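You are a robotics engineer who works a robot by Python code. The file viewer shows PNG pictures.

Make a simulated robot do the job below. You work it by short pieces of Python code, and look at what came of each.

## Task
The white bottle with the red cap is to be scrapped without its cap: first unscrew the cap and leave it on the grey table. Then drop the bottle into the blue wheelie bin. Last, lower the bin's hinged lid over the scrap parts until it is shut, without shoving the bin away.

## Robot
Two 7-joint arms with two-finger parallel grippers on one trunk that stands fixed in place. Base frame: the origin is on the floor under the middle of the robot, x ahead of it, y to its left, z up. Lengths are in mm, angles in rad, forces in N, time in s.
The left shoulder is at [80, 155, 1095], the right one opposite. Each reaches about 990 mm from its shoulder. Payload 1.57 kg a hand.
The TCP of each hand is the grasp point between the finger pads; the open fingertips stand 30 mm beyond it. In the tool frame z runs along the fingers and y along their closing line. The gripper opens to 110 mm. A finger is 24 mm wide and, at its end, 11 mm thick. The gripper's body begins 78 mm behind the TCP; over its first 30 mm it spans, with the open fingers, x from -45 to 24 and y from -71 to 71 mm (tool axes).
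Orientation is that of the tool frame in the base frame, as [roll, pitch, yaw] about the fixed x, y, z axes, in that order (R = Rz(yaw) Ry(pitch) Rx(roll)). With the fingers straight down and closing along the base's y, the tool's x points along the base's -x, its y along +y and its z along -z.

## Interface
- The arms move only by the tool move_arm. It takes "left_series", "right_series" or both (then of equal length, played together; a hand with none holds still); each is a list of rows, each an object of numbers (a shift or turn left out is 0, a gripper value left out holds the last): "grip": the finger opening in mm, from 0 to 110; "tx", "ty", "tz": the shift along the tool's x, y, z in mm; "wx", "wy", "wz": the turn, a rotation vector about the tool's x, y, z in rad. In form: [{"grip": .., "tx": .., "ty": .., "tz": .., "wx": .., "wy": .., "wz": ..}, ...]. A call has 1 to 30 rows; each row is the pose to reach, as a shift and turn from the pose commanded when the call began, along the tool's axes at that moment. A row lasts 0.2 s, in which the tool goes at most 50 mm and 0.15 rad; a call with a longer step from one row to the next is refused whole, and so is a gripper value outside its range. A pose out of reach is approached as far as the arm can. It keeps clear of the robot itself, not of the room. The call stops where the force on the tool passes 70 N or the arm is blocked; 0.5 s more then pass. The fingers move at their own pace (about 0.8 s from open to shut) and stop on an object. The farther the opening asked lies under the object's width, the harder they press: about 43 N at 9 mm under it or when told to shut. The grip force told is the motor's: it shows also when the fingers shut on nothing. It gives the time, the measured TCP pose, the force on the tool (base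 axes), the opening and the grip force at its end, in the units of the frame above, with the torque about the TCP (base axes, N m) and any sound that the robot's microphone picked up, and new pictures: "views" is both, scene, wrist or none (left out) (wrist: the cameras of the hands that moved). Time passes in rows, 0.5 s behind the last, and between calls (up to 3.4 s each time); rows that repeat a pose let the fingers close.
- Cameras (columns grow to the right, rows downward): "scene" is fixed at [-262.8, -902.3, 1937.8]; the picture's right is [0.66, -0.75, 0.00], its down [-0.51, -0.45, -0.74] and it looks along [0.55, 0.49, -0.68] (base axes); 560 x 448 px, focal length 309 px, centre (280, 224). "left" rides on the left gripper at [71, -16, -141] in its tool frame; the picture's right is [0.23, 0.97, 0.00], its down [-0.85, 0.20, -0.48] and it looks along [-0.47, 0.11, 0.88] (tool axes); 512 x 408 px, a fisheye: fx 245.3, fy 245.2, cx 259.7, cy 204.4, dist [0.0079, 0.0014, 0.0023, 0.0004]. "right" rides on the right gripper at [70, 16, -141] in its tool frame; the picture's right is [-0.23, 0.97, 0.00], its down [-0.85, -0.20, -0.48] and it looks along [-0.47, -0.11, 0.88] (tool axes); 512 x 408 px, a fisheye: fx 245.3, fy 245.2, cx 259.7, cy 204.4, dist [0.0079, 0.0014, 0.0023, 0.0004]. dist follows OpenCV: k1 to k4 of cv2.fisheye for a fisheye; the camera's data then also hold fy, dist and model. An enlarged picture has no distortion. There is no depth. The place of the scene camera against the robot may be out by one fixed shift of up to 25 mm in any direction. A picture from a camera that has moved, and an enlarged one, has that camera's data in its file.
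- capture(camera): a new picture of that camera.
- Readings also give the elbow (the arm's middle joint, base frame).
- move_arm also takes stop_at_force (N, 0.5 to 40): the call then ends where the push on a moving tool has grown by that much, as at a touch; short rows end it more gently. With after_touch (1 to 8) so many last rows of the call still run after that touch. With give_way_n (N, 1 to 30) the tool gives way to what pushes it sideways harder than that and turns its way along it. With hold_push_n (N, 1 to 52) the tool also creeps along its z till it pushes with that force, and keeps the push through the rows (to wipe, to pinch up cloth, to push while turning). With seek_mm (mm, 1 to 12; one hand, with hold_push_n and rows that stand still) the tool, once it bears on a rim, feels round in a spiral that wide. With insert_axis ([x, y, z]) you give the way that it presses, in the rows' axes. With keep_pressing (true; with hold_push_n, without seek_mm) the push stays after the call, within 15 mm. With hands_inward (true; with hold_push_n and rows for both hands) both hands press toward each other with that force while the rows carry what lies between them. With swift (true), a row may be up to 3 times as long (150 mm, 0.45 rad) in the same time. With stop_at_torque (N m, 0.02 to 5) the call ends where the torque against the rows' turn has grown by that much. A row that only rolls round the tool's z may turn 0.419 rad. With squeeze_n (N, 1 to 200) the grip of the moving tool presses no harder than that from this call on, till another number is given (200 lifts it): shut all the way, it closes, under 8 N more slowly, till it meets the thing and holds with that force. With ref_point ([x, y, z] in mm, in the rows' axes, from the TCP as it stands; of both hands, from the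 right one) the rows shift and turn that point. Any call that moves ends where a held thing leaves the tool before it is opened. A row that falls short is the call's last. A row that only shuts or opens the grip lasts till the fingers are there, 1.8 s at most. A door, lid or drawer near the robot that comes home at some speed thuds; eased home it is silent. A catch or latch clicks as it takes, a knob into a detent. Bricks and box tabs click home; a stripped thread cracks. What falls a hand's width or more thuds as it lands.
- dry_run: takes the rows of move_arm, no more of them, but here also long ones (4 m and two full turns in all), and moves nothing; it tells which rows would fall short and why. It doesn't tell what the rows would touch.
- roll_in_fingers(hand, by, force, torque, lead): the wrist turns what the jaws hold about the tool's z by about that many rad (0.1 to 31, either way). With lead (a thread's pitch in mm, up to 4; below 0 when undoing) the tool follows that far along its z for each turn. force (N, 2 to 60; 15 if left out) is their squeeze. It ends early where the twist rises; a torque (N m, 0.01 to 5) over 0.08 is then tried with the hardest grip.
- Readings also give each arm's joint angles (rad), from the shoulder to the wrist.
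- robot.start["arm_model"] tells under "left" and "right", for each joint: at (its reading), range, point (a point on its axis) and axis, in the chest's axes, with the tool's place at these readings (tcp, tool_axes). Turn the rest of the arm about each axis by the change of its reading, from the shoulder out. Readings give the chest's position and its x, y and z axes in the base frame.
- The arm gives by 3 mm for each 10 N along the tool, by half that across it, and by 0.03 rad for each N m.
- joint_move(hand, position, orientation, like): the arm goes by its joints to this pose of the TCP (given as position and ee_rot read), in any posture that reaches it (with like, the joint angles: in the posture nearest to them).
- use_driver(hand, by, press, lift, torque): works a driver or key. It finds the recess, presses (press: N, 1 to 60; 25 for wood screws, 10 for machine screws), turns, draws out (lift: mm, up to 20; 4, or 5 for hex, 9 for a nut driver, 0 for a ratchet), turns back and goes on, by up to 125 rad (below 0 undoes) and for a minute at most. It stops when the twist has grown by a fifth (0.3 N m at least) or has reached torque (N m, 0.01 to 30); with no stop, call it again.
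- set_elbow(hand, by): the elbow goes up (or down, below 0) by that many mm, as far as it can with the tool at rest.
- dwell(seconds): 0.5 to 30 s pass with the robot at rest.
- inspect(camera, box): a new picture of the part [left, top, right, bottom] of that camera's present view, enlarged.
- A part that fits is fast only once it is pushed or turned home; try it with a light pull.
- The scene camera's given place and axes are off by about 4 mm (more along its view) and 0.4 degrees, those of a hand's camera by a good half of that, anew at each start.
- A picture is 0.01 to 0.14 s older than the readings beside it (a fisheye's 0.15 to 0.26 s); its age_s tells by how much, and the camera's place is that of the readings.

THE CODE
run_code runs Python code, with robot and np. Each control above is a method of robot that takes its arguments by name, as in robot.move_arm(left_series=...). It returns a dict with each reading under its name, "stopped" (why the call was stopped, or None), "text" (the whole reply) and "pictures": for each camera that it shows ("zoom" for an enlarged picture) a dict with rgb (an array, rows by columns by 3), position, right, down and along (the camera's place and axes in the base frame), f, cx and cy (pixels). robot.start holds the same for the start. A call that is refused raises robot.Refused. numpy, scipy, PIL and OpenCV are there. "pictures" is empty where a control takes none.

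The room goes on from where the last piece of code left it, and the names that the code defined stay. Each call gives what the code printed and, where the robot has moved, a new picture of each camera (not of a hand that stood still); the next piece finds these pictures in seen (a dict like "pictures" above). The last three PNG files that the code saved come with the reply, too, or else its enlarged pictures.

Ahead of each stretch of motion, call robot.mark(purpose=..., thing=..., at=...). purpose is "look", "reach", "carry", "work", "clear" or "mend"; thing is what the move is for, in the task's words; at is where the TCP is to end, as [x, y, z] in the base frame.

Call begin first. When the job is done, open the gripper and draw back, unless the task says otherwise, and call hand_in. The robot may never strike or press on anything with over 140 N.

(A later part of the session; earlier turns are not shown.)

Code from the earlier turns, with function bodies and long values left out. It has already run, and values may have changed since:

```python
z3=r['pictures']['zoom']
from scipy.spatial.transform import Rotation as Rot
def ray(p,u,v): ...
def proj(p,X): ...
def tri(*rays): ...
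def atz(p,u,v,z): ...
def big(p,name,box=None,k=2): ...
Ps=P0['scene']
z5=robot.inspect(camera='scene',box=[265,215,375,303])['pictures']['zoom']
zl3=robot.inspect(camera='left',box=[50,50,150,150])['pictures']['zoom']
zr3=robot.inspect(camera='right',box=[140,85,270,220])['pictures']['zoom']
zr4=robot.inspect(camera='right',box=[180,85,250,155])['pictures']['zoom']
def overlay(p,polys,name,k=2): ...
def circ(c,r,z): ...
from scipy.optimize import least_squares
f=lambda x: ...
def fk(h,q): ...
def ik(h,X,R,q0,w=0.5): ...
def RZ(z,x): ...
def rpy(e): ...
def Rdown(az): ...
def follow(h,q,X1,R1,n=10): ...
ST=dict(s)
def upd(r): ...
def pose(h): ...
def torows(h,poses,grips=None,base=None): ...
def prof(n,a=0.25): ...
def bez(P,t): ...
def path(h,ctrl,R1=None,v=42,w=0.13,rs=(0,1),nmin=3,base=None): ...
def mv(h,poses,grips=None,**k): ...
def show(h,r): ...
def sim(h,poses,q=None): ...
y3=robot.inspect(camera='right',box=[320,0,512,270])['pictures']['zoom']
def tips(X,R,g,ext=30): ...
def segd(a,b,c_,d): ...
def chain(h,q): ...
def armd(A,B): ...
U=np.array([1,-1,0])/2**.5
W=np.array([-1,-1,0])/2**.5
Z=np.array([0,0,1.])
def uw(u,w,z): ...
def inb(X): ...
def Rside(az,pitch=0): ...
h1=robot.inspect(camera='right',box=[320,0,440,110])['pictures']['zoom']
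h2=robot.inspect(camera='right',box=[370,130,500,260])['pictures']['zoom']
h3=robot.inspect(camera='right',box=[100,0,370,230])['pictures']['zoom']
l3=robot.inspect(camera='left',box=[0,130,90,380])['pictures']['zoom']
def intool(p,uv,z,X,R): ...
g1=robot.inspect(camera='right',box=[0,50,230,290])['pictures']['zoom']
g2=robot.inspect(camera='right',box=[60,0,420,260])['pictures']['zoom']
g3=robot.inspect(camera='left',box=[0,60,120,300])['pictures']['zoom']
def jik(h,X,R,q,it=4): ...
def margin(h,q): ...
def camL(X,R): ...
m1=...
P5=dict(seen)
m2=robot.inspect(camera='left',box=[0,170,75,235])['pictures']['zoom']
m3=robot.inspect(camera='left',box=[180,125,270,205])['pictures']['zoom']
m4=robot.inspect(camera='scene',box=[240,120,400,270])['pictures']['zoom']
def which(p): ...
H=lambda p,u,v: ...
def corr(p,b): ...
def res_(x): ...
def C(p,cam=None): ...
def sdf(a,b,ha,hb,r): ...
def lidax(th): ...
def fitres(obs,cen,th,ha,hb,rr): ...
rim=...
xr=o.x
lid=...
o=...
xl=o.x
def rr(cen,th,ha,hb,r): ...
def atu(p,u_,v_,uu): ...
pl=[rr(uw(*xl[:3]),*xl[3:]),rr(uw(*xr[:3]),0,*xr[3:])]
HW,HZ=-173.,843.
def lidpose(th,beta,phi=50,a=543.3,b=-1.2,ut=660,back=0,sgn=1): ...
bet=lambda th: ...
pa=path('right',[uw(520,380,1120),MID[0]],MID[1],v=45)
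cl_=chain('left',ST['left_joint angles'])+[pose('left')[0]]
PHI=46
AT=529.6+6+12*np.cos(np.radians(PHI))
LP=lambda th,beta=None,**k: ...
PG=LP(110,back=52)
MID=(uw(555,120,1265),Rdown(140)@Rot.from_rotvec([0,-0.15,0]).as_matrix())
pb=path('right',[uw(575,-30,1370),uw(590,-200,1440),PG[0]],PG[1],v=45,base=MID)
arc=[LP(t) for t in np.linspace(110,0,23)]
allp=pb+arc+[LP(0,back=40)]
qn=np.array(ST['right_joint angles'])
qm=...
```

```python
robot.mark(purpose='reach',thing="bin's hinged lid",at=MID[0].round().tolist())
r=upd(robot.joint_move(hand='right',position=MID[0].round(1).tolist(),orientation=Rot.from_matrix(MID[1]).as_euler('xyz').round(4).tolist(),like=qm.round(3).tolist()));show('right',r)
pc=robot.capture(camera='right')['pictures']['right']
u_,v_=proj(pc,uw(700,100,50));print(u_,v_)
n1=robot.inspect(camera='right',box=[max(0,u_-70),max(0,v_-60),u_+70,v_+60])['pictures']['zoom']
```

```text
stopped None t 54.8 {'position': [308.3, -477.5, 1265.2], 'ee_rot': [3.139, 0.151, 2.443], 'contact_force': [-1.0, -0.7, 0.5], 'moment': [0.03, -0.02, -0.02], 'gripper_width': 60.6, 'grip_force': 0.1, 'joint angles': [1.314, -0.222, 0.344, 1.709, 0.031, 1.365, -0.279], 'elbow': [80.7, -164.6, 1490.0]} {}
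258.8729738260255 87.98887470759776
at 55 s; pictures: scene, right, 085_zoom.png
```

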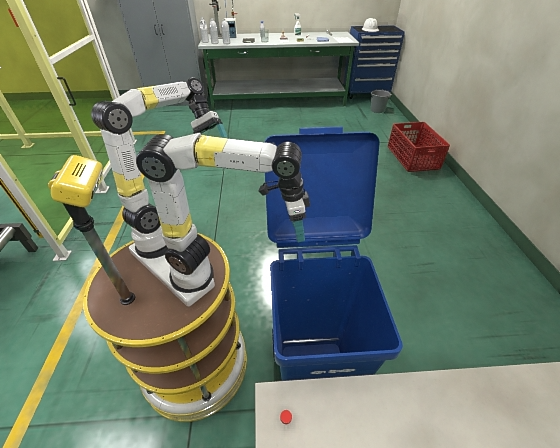

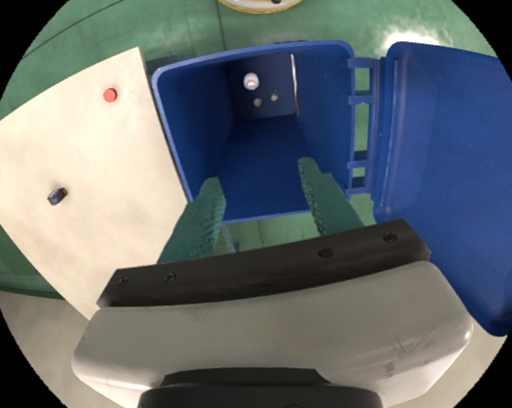

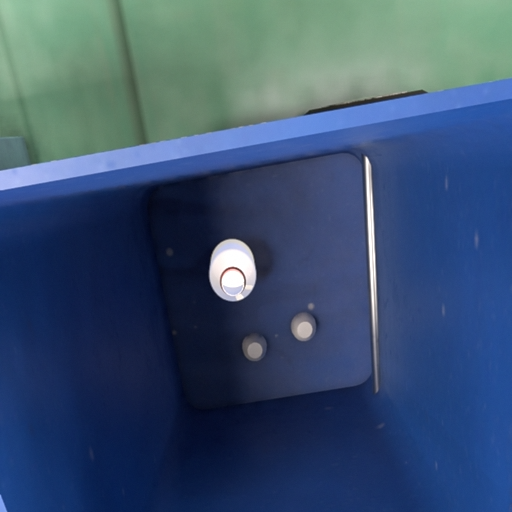

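```python
P6=dict(seen)
def handpts(X,R,g):
    p=[[a,sg*(g/2+b),z] for a in(-12,12) for sg in(-1,1) for b in(0,11) for z in(30,0,-40)]
    p+=[[a,b,z] for a in(-45,24) for b in(-71,0,71) for z in(-78,-125)]+[[a,b,z] for a in(55,100) for b in(-8,40) for z in(-125,-170)]+[[-80,b,z] for b in(-35,35) for z in(-125,-170)]
    return X+np.array(p)@R.T
def liddist(P,th):
    e1,n=lidax(np.radians(th));D=P-uw(700,HW,HZ);L=np.c_[D@U,D@e1,D@n]
    def box(lo,hi):return np.linalg.norm(np.maximum(np.maximum(np.array(lo)-L,L-np.array(hi)),0),axis=1).min()
    return round(box([-242,50,-29],[242,529.6,25]),1),round(box([-90,529,-7],[90,554,4.5]),1)
pb=path('right',[uw(575,-20,1380),uw(590,-200,1455),PG[0]],PG[1],v=42)
print([liddist(handpts(X,R,50),110) for X,R in pb])
t=robot.dry_run(right_series=torows('right',pb+arc[::2]+[LP(0,back=40)]))['text'];print(t)
if 'every row' in t and min(min(liddist(handpts(X,R,50),110)) for X,R in pb)>15:
    robot.mark(purpose='reach',thing="bin's hinged lid",at=PG[0].round().tolist())
    r=mv('right',pb,[50]*len(pb))
```

```text
[(np.float64(341.8), np.float64(388.4)), (np.float64(330.2), np.float64(370.9)), (np.float64(312.0), np.float64(345.2)), (np.float64(288.9), np.float64(315.7)), (np.float64(261.6), np.float64(286.4)), (np.float64(232.3), np.float64(257.9)), (np.float64(202.1), np.float64(229.0)), (np.float64(173.6), np.float64(202.0)), (np.float64(145.3), np.float64(169.8)), (np.float64(111.5), np.float64(135.0)), (np.float64(76.7), np.float64(99.0)), (np.float64(46.5), np.float64(61.8)), (np.float64(36.8), np.float64(27.4)), (np.float64(42.3), np.float64(18.1)), (np.float64(39.6), np.float64(22.6)), (np.float64(39.7), np.float64(26.8))]
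every row is in reach
stopped None t 59.1 {'position': [686.8, -162.3, 1409.7], 'ee_rot': [-2.851, 0.74, 2.555], 'contact_force': [0.9, -0.3, 1.5], 'moment': [0.0, -0.01, -0.03], 'gripper_width': 50.4, 'grip_force': 0.1, 'joint angles': [-0.082, 0.611, 0.799, 0.719, -1.436, 1.873, 0.932], 'elbow': [324.9, -155.5, 1405.1]} {"right joints allow a turn about the tool's z of": [2.094, -3.84]}
at 59 s; pictures: scene, right
```

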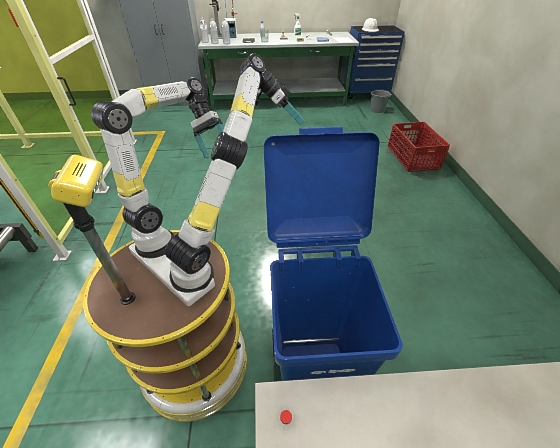

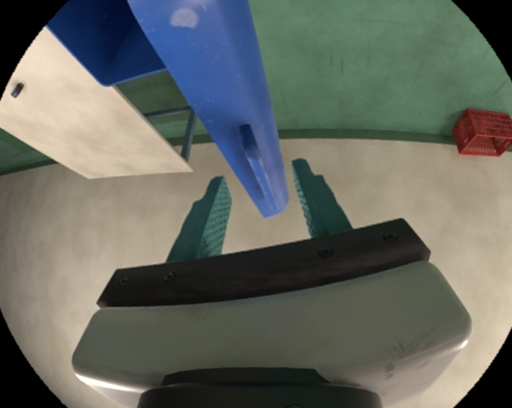

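```python
def tabbox(th,hw=None,hz=None):
    e1,n=lidax(np.radians(th));O=uw(0,HW if hw is None else hw,HZ if hz is None else hz)
    return [[O+u*U+a*e1+b*n for a,b in((529.6,-6.7),(553.6,-6.7),(553.6,4.3),(529.6,4.3),(529.6,-6.7))] for u in(610,790)]+[[O+u*U+553.6*e1+b*n for u in(610,790)] for b in(-6.7,4.3)]
def views(th,left=True):
    X,R=pose('right');pl=tabbox(th)+tips(X,R,ST['right_gripper_width'])
    a=robot.inspect(camera='right',box=[195,100,335,230])['pictures']['zoom'];overlay(C(a,'right'),pl,'a.png')
    u_,v_=proj(Ps,X+R[:,2]*50)
    b=robot.inspect(camera='scene',box=[u_-45,v_-36,u_+45,v_+36])['pictures']['zoom'];overlay(C(b,'scene'),pl,'b.png')
    c_=None
    if left:
        u_,v_=proj(P5['left'],X+R[:,2]*30)
        c_=robot.inspect(camera='left',box=[max(0,u_-30),max(0,v_-30),u_+30,v_+30])['pictures']['zoom'];overlay(C(c_,'left'),pl,'c.png')
    return a,b,c_
V0=views(110);print(inb(pose('right')[0]),inb(PG[0]))
```

```text
[ 600.4 -370.9 1409.7] [ 601.  -370.2 1412.2]
at 59 s; pictures: a.png, b.png, c.png
```

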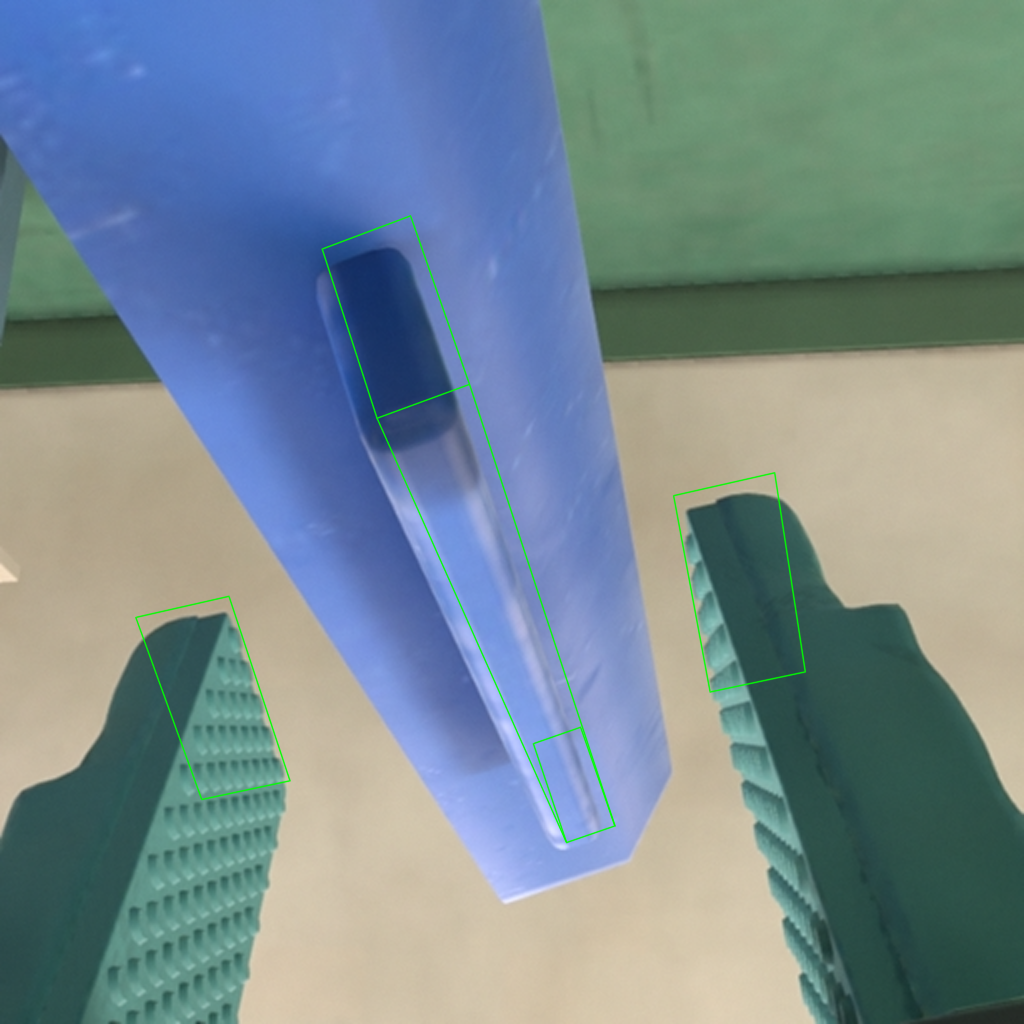

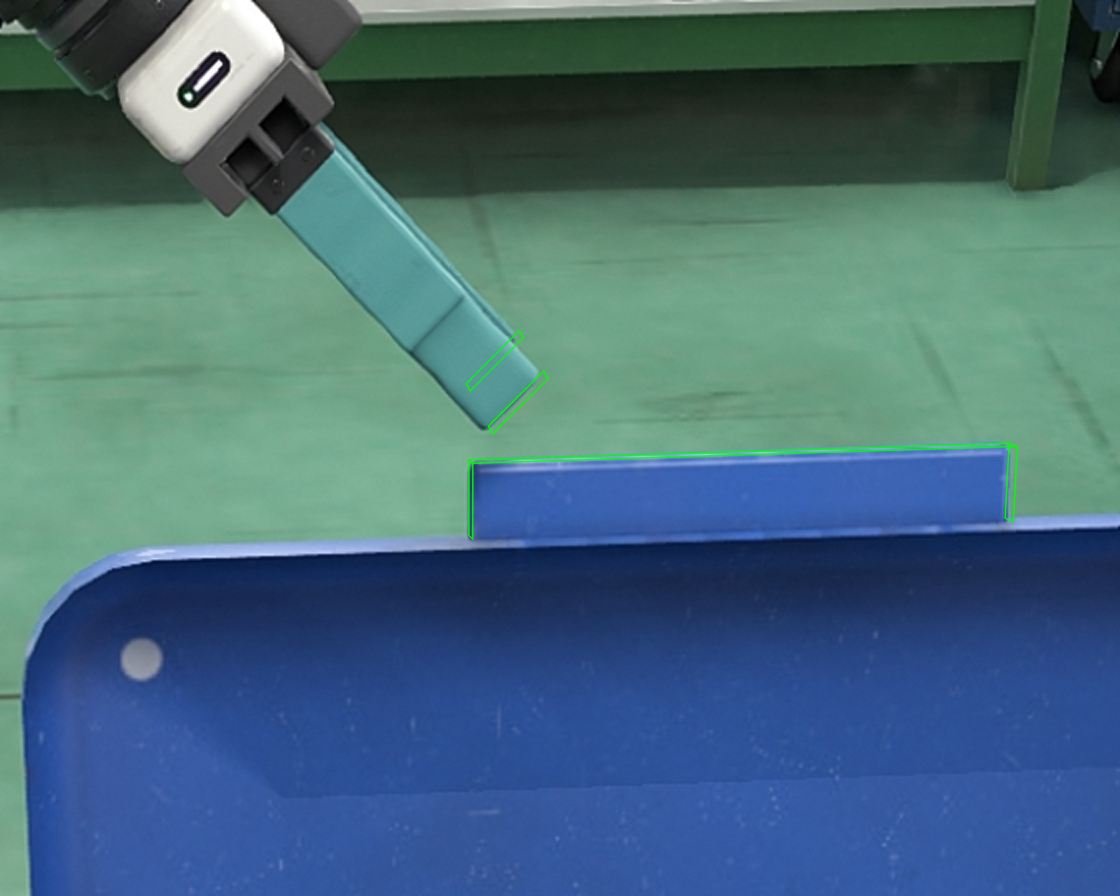

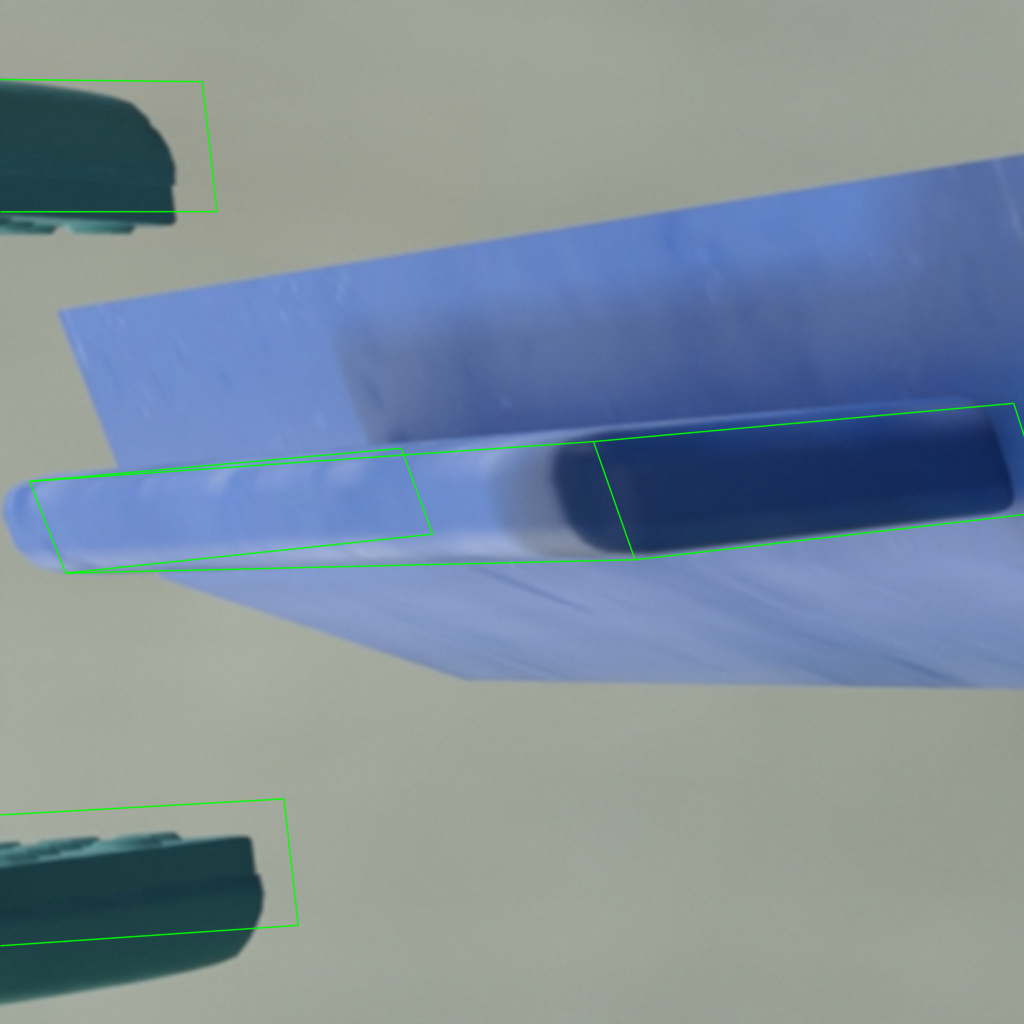

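```python
G=LP(110,b=-2.5)
pp=path('right',[G[0]],G[1],v=15)
n=len(pp);print(n)
robot.mark(purpose='reach',thing="bin's hinged lid",at=G[0].round().tolist())
r=mv('right',pp,[32]*(n-1)+[19])
V1=views(110);print(inb(pose('right')[0]),inb(G[0]))
```

```text
5
stopped None t 60.5 {'position': [705.1, -195.7, 1376.8], 'ee_rot': [-2.849, 0.751, 2.559], 'contact_force': [0.4, 0.4, -0.3], 'moment': [0.0, -0.01, 0.0], 'gripper_width': 19.6, 'grip_force': 0.0, 'joint angles': [0.051, 0.585, 0.806, 0.873, -1.379, 1.758, 0.995], 'elbow': [320.5, -188.1, 1406.1]} {"right joints allow a turn about the tool's z of": [1.92, -4.014]}
[ 637.  -360.2 1376.8] [ 637.2 -361.2 1376.1]
at 61 s; pictures: scene, right, a.png, b.png, c.png
```

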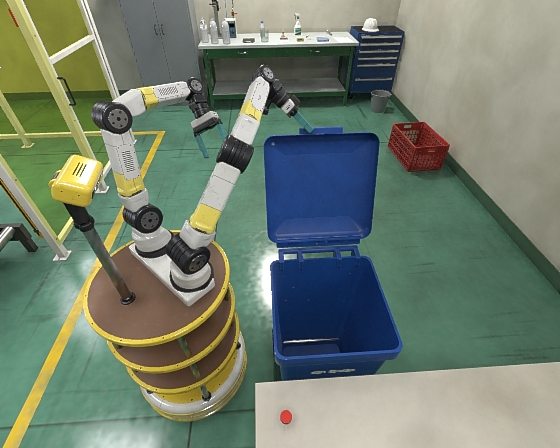

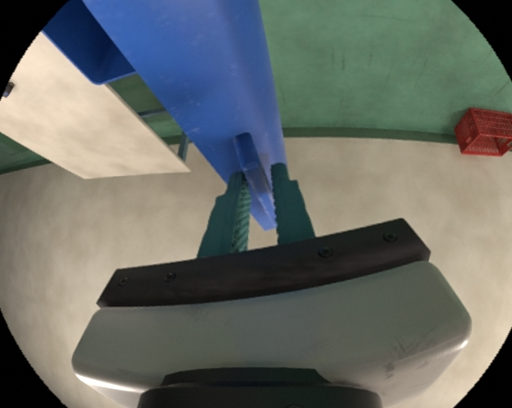

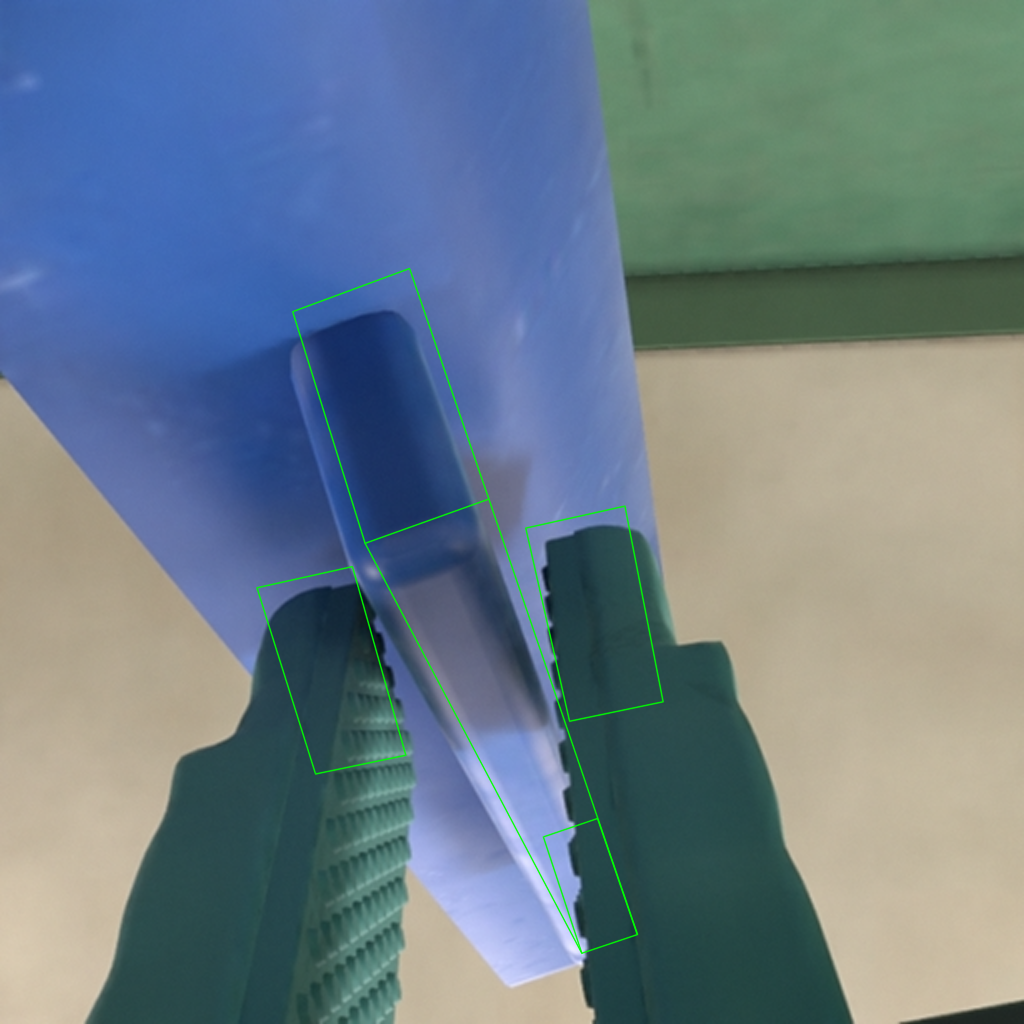

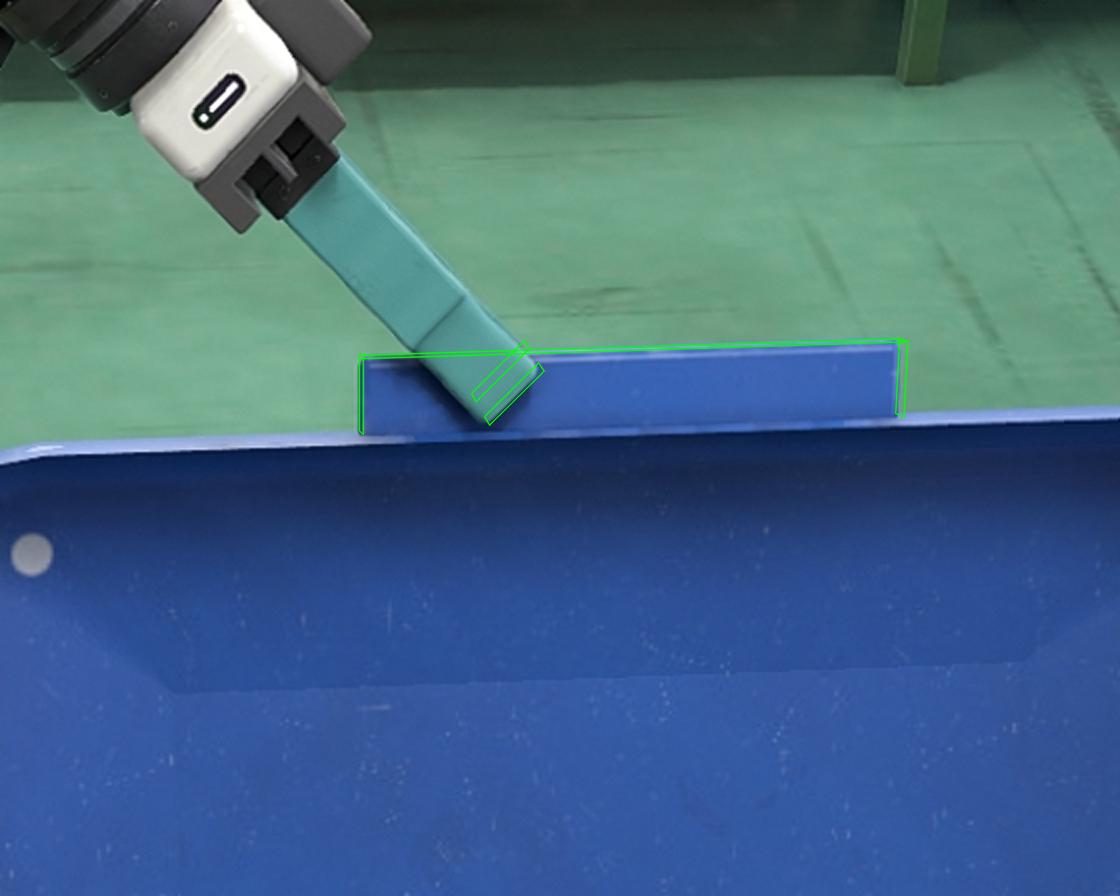

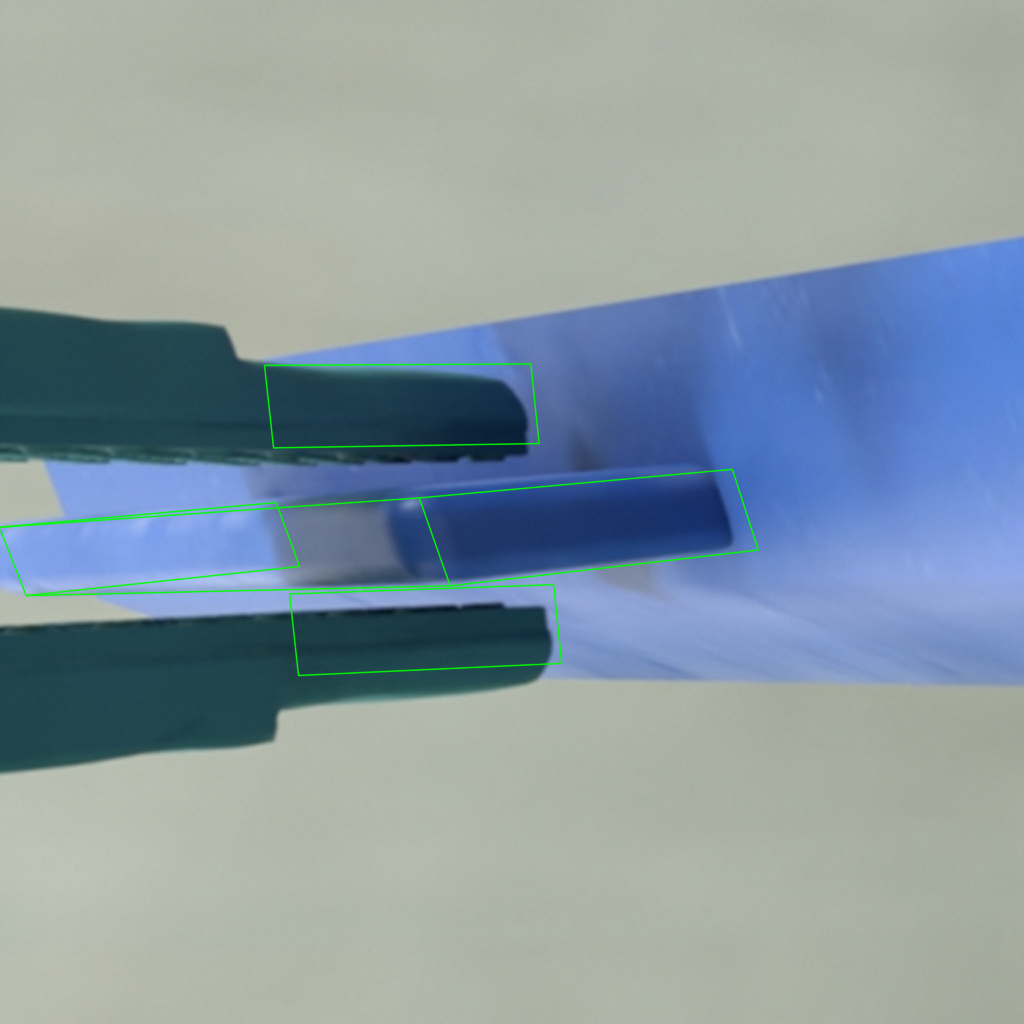

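```python
def arcrows(t0,t1,n,a0,a1,ramp=0.25):
    return [LP(t0+(t1-t0)*s_,b=-2.5,a=a0+(a1-a0)*s_) for s_ in prof(n,ramp)]
pp=arcrows(110,70,16,AT,AT)
robot.mark(purpose='work',thing="bin's hinged lid",at=pp[-1][0].round().tolist())
r=mv('right',pp)
V2=views(70);print(inb(pose('right')[0]),inb(pp[-1][0]))
```

```text
stopped None t 64.0 {'position': [434.3, -468.8, 1372.7], 'ee_rot': [2.679, 0.713, 2.043], 'contact_force': [-1.0, -1.1, -0.9], 'moment': [0.02, -0.01, -0.03], 'gripper_width': 19.7, 'grip_force': 0.4, 'joint angles': [0.763, -0.325, 0.038, 1.747, 0.183, 0.826, 0.079], 'elbow': [15.6, -154.8, 1485.9]} {"right joints allow a turn about the tool's z of": [3.491, -4.014]}
[ 638.6   24.4 1372.7] [ 637.2   22.6 1373.6]
at 64 s; pictures: scene, right, a.png, b.png, c.png
```

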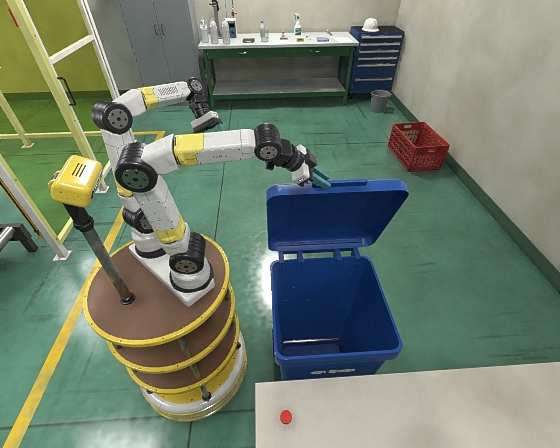

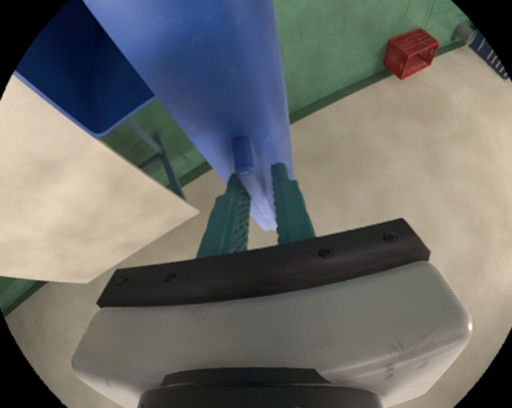

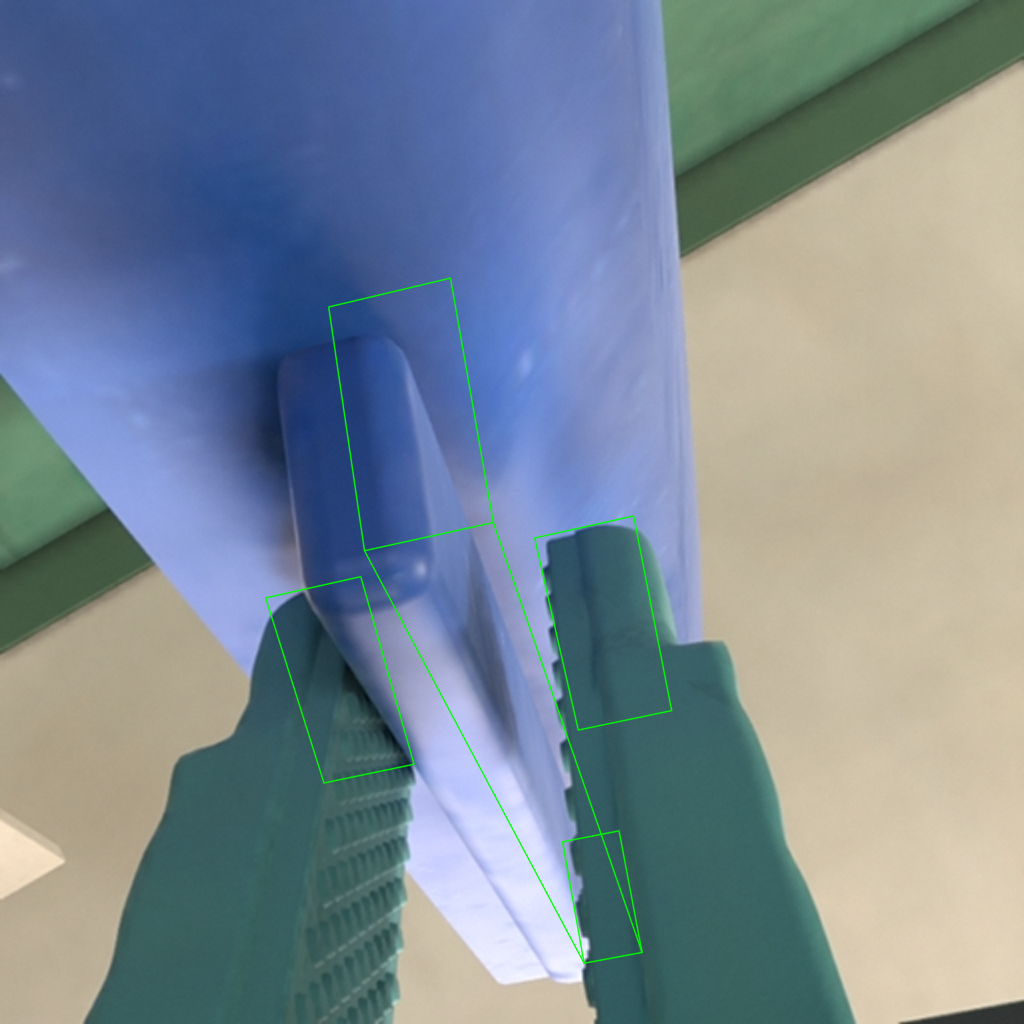

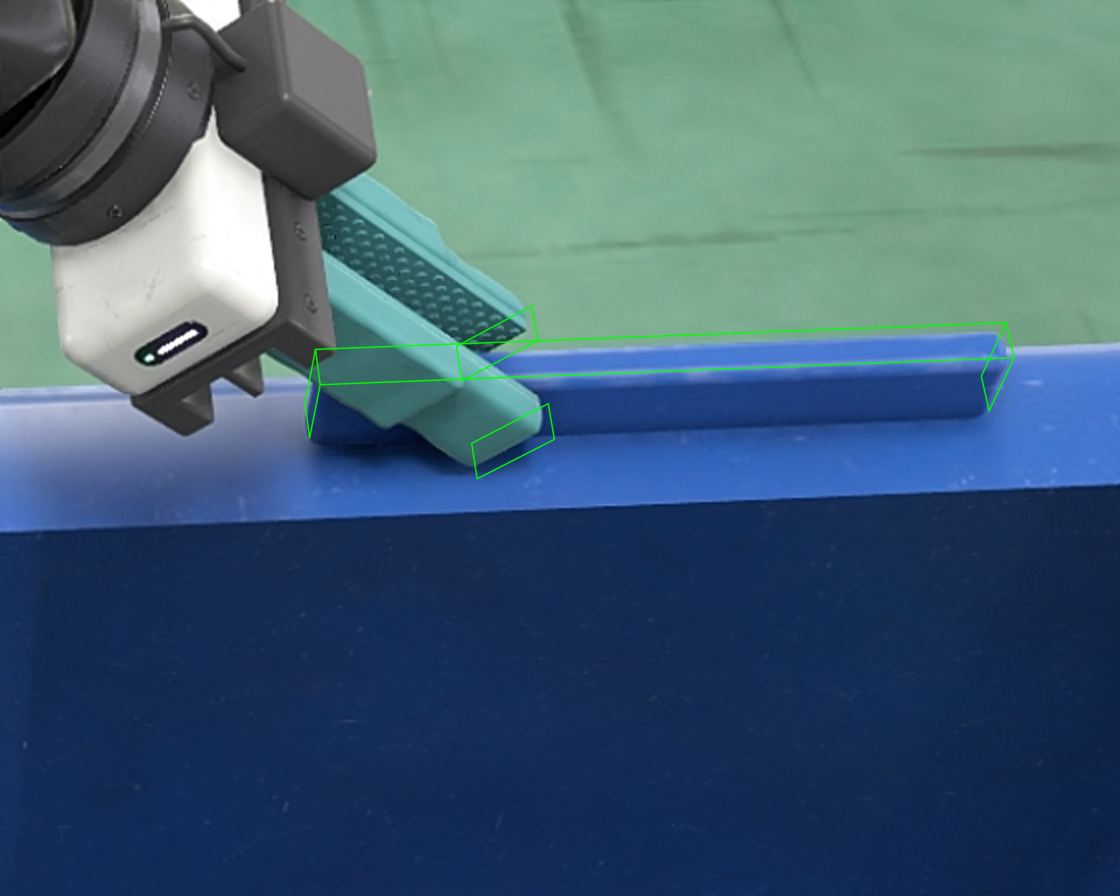

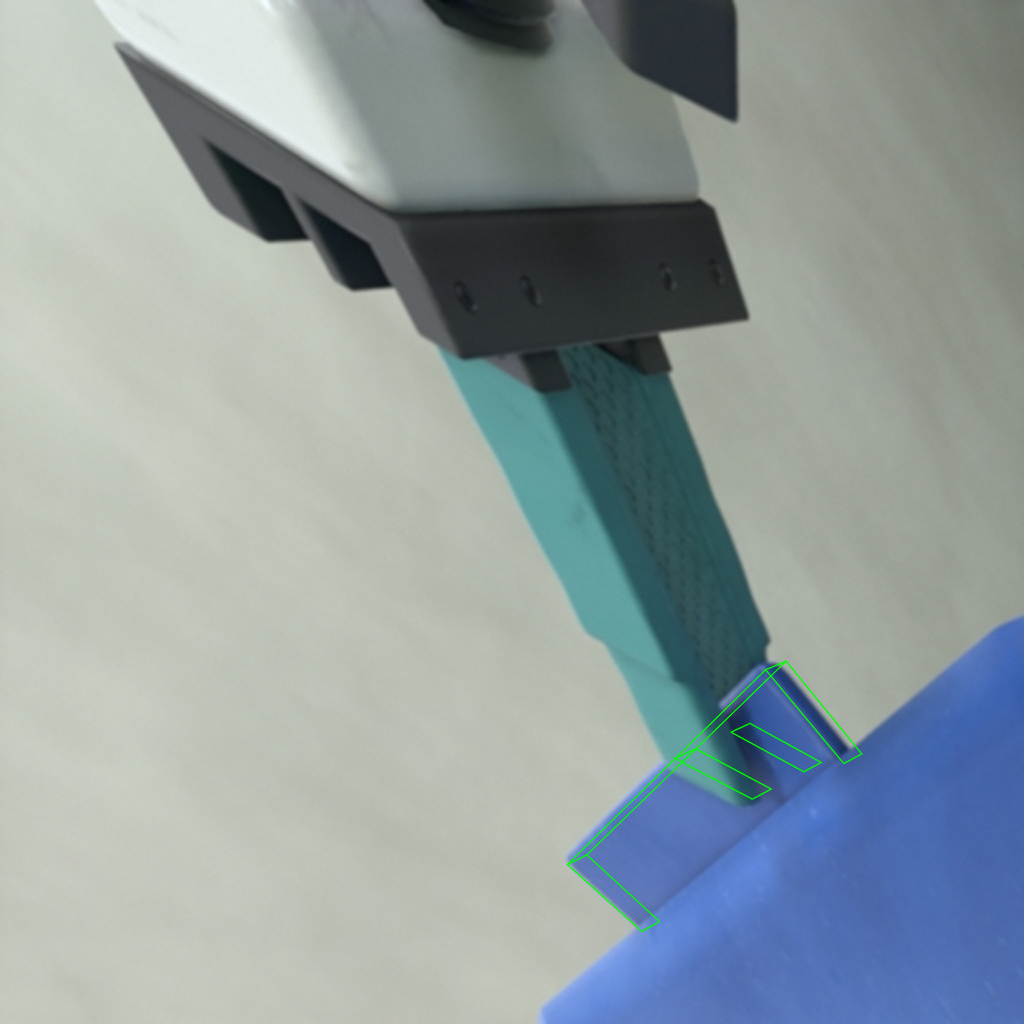

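```python
pp=arcrows(70,25,18,AT+1.5,AT+3.5)
rest=[LP(t,b=-2.5,a=AT+3) for t in(20,15,10,5,0,-2)]+[LP(-2,b=-2.5,back=45)]
t=robot.dry_run(right_series=torows('right',pp+rest))['text'];print(t)
print([(q.round(2).tolist(),round(e,1)) for q,e in sim('right',pp+rest)][5::3])
if 'every row' in t:
    robot.mark(purpose='work',thing="bin's hinged lid",at=pp[-1][0].round().tolist())
    r=mv('right',pp)
    V3=views(25);print(inb(pose('right')[0]),inb(pp[-1][0]))
```

```text
every row is in reach
[([0.64, -0.29, -0.45, 1.84, 0.59, 0.86, -0.42], 0.0), ([0.62, -0.15, -0.77, 1.87, 0.92, 1.02, -0.8], 0.0), ([0.83, 0.15, -0.9, 1.85, 1.24, 1.36, -1.1], 0.0), ([1.08, 0.43, -0.84, 1.79, 1.41, 1.61, -1.24], 0.0), ([1.17, 0.55, -0.8, 1.75, 1.47, 1.69, -1.28], 0.0), ([1.4, 0.94, -0.63, 1.55, 1.6, 1.84, -1.32], 0.0), ([1.52, 1.25, -0.51, 1.3, 1.68, 1.89, -1.27], 0.0)]
stopped None t 67.9 {'position': [208.9, -690.5, 1082.3], 'ee_rot': [2.035, 0.407, 1.684], 'contact_force': [-1.5, -0.8, -2.8], 'moment': [-0.02, 0.05, 0.01], 'gripper_width': 19.6, 'grip_force': 2.0, 'joint angles': [1.133, 0.579, -0.871, 1.759, 1.492, 1.731, -1.295], 'elbow': [153.7, -427.7, 1368.8]} {"right joints allow a turn about the tool's z of": [4.189, -1.745]}
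[ 636.   340.5 1082.3] [ 637.2  341.9 1084.4]
at 68 s; pictures: scene, right, a.png, b.png, c.png
```

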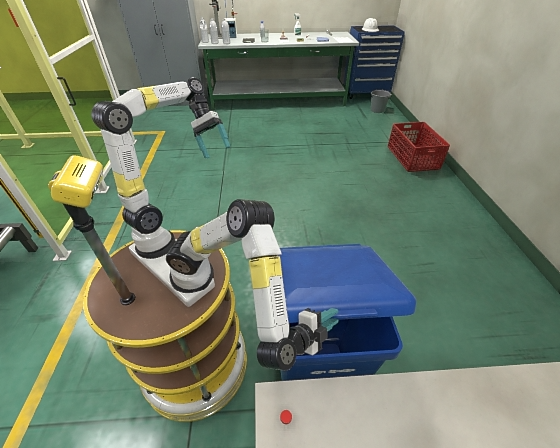

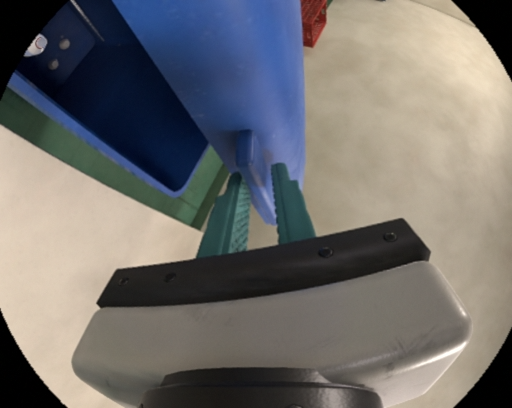

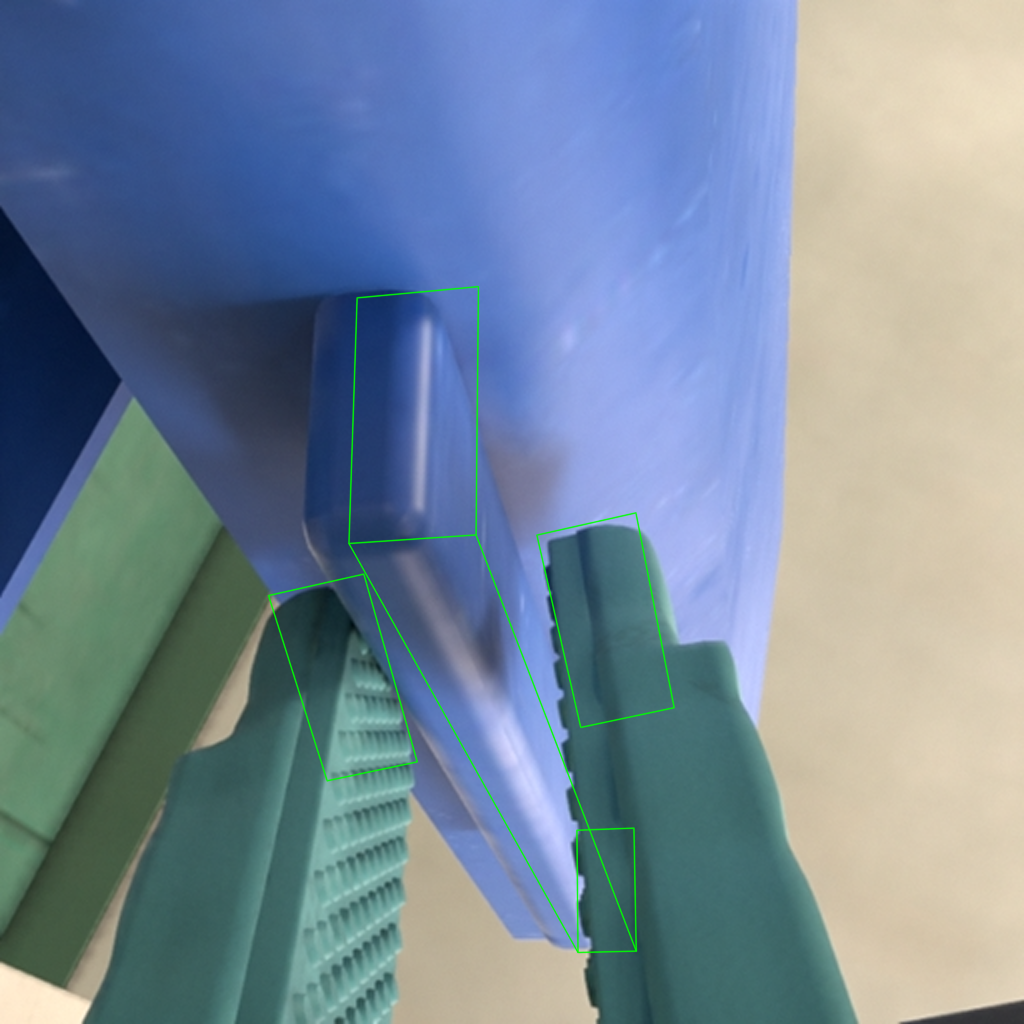

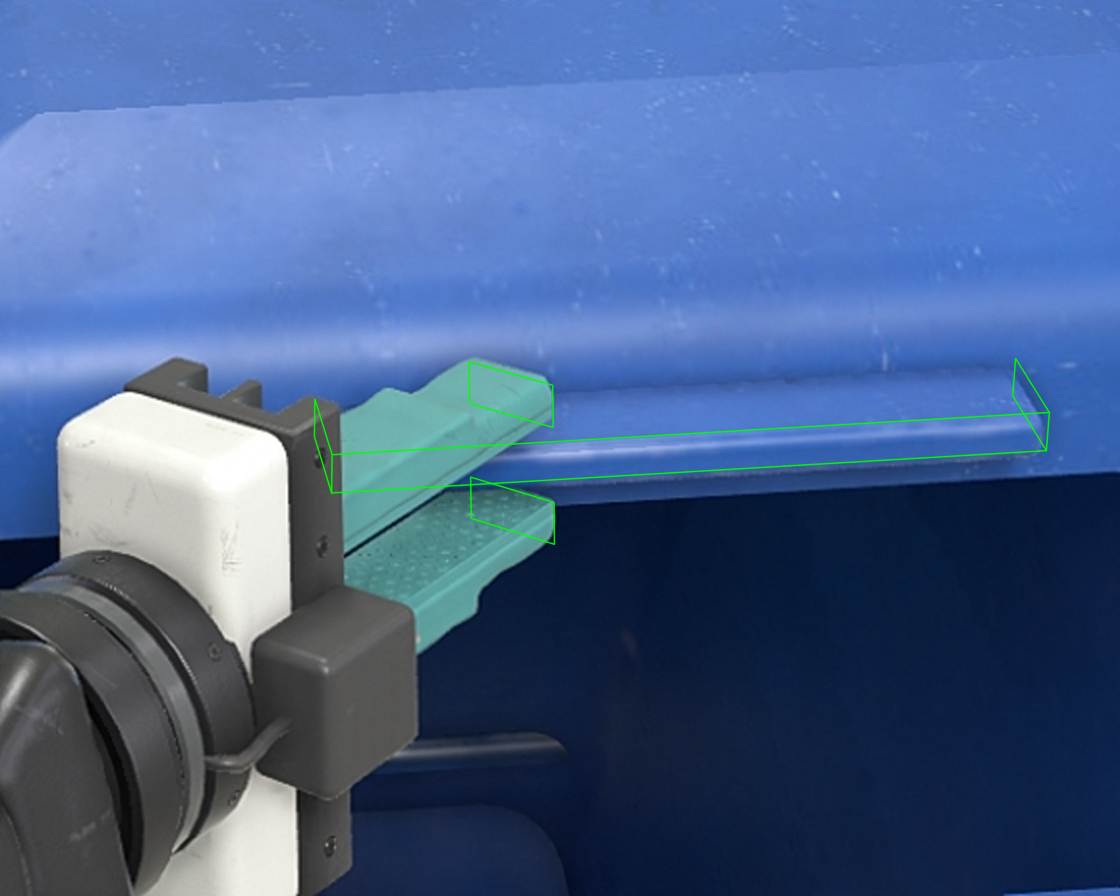

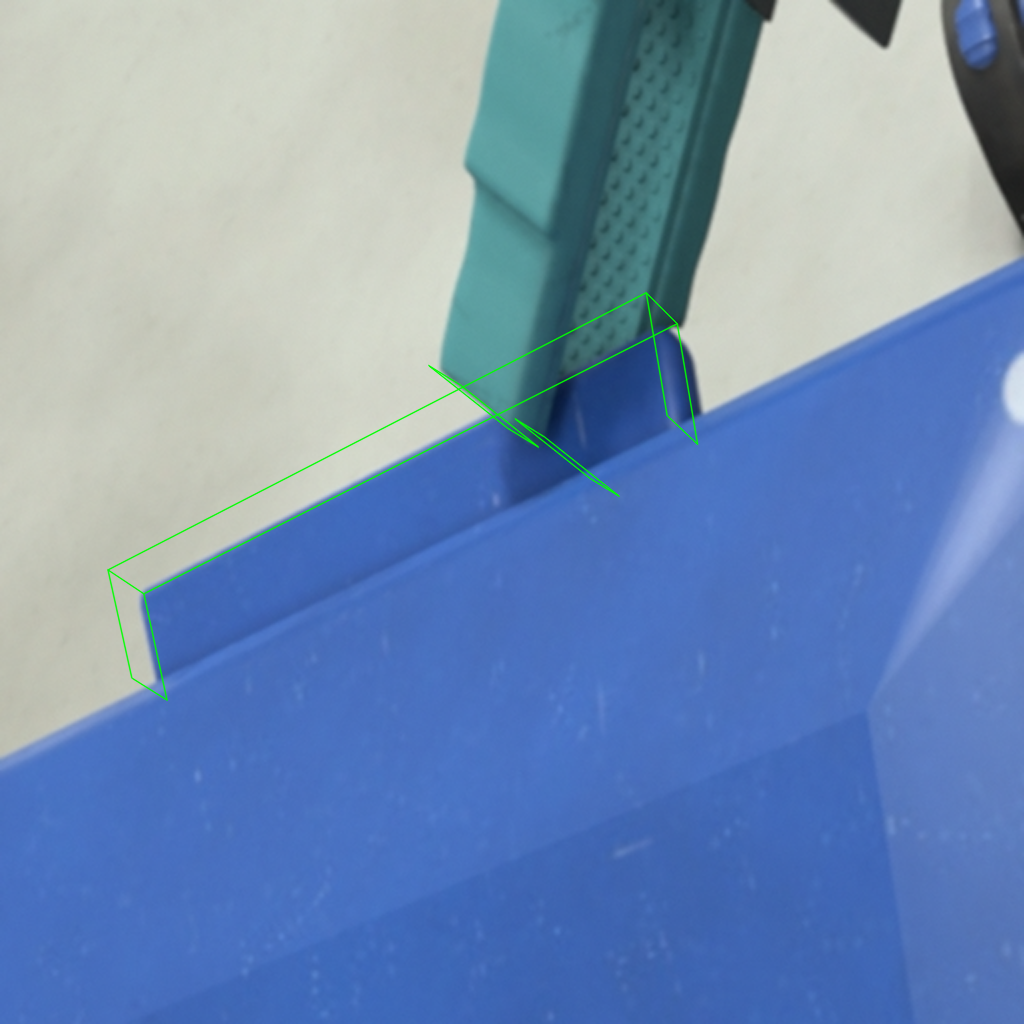

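```python
pp=arcrows(25,5,10,AT+1,AT-3,0.35)
robot.mark(purpose='work',thing="bin's hinged lid",at=LP(1.5,b=-2.5,a=AT-4)[0].round().tolist())
r=mv('right',pp)
V4=views(5,left=False);print(inb(pose('right')[0]),inb(pp[-1][0]))
```

```text
stopped None t 70.2 {'position': [178.4, -724.5, 893.4], 'ee_rot': [1.815, 0.228, 1.617], 'contact_force': [-2.2, -1.3, -3.2], 'moment': [-0.03, 0.03, -0.04], 'gripper_width': 19.7, 'grip_force': 2.7, 'joint angles': [1.553, 1.011, -0.405, 1.477, 1.52, 1.749, -1.328], 'elbow': [70.9, -531.0, 1212.4]} {"right joints allow a turn about the tool's z of": [4.189, -1.571]}
[638.4 386.2 893.4] [637.2 386.5 894.7]
at 70 s; pictures: scene, right, a.png, b.png
```

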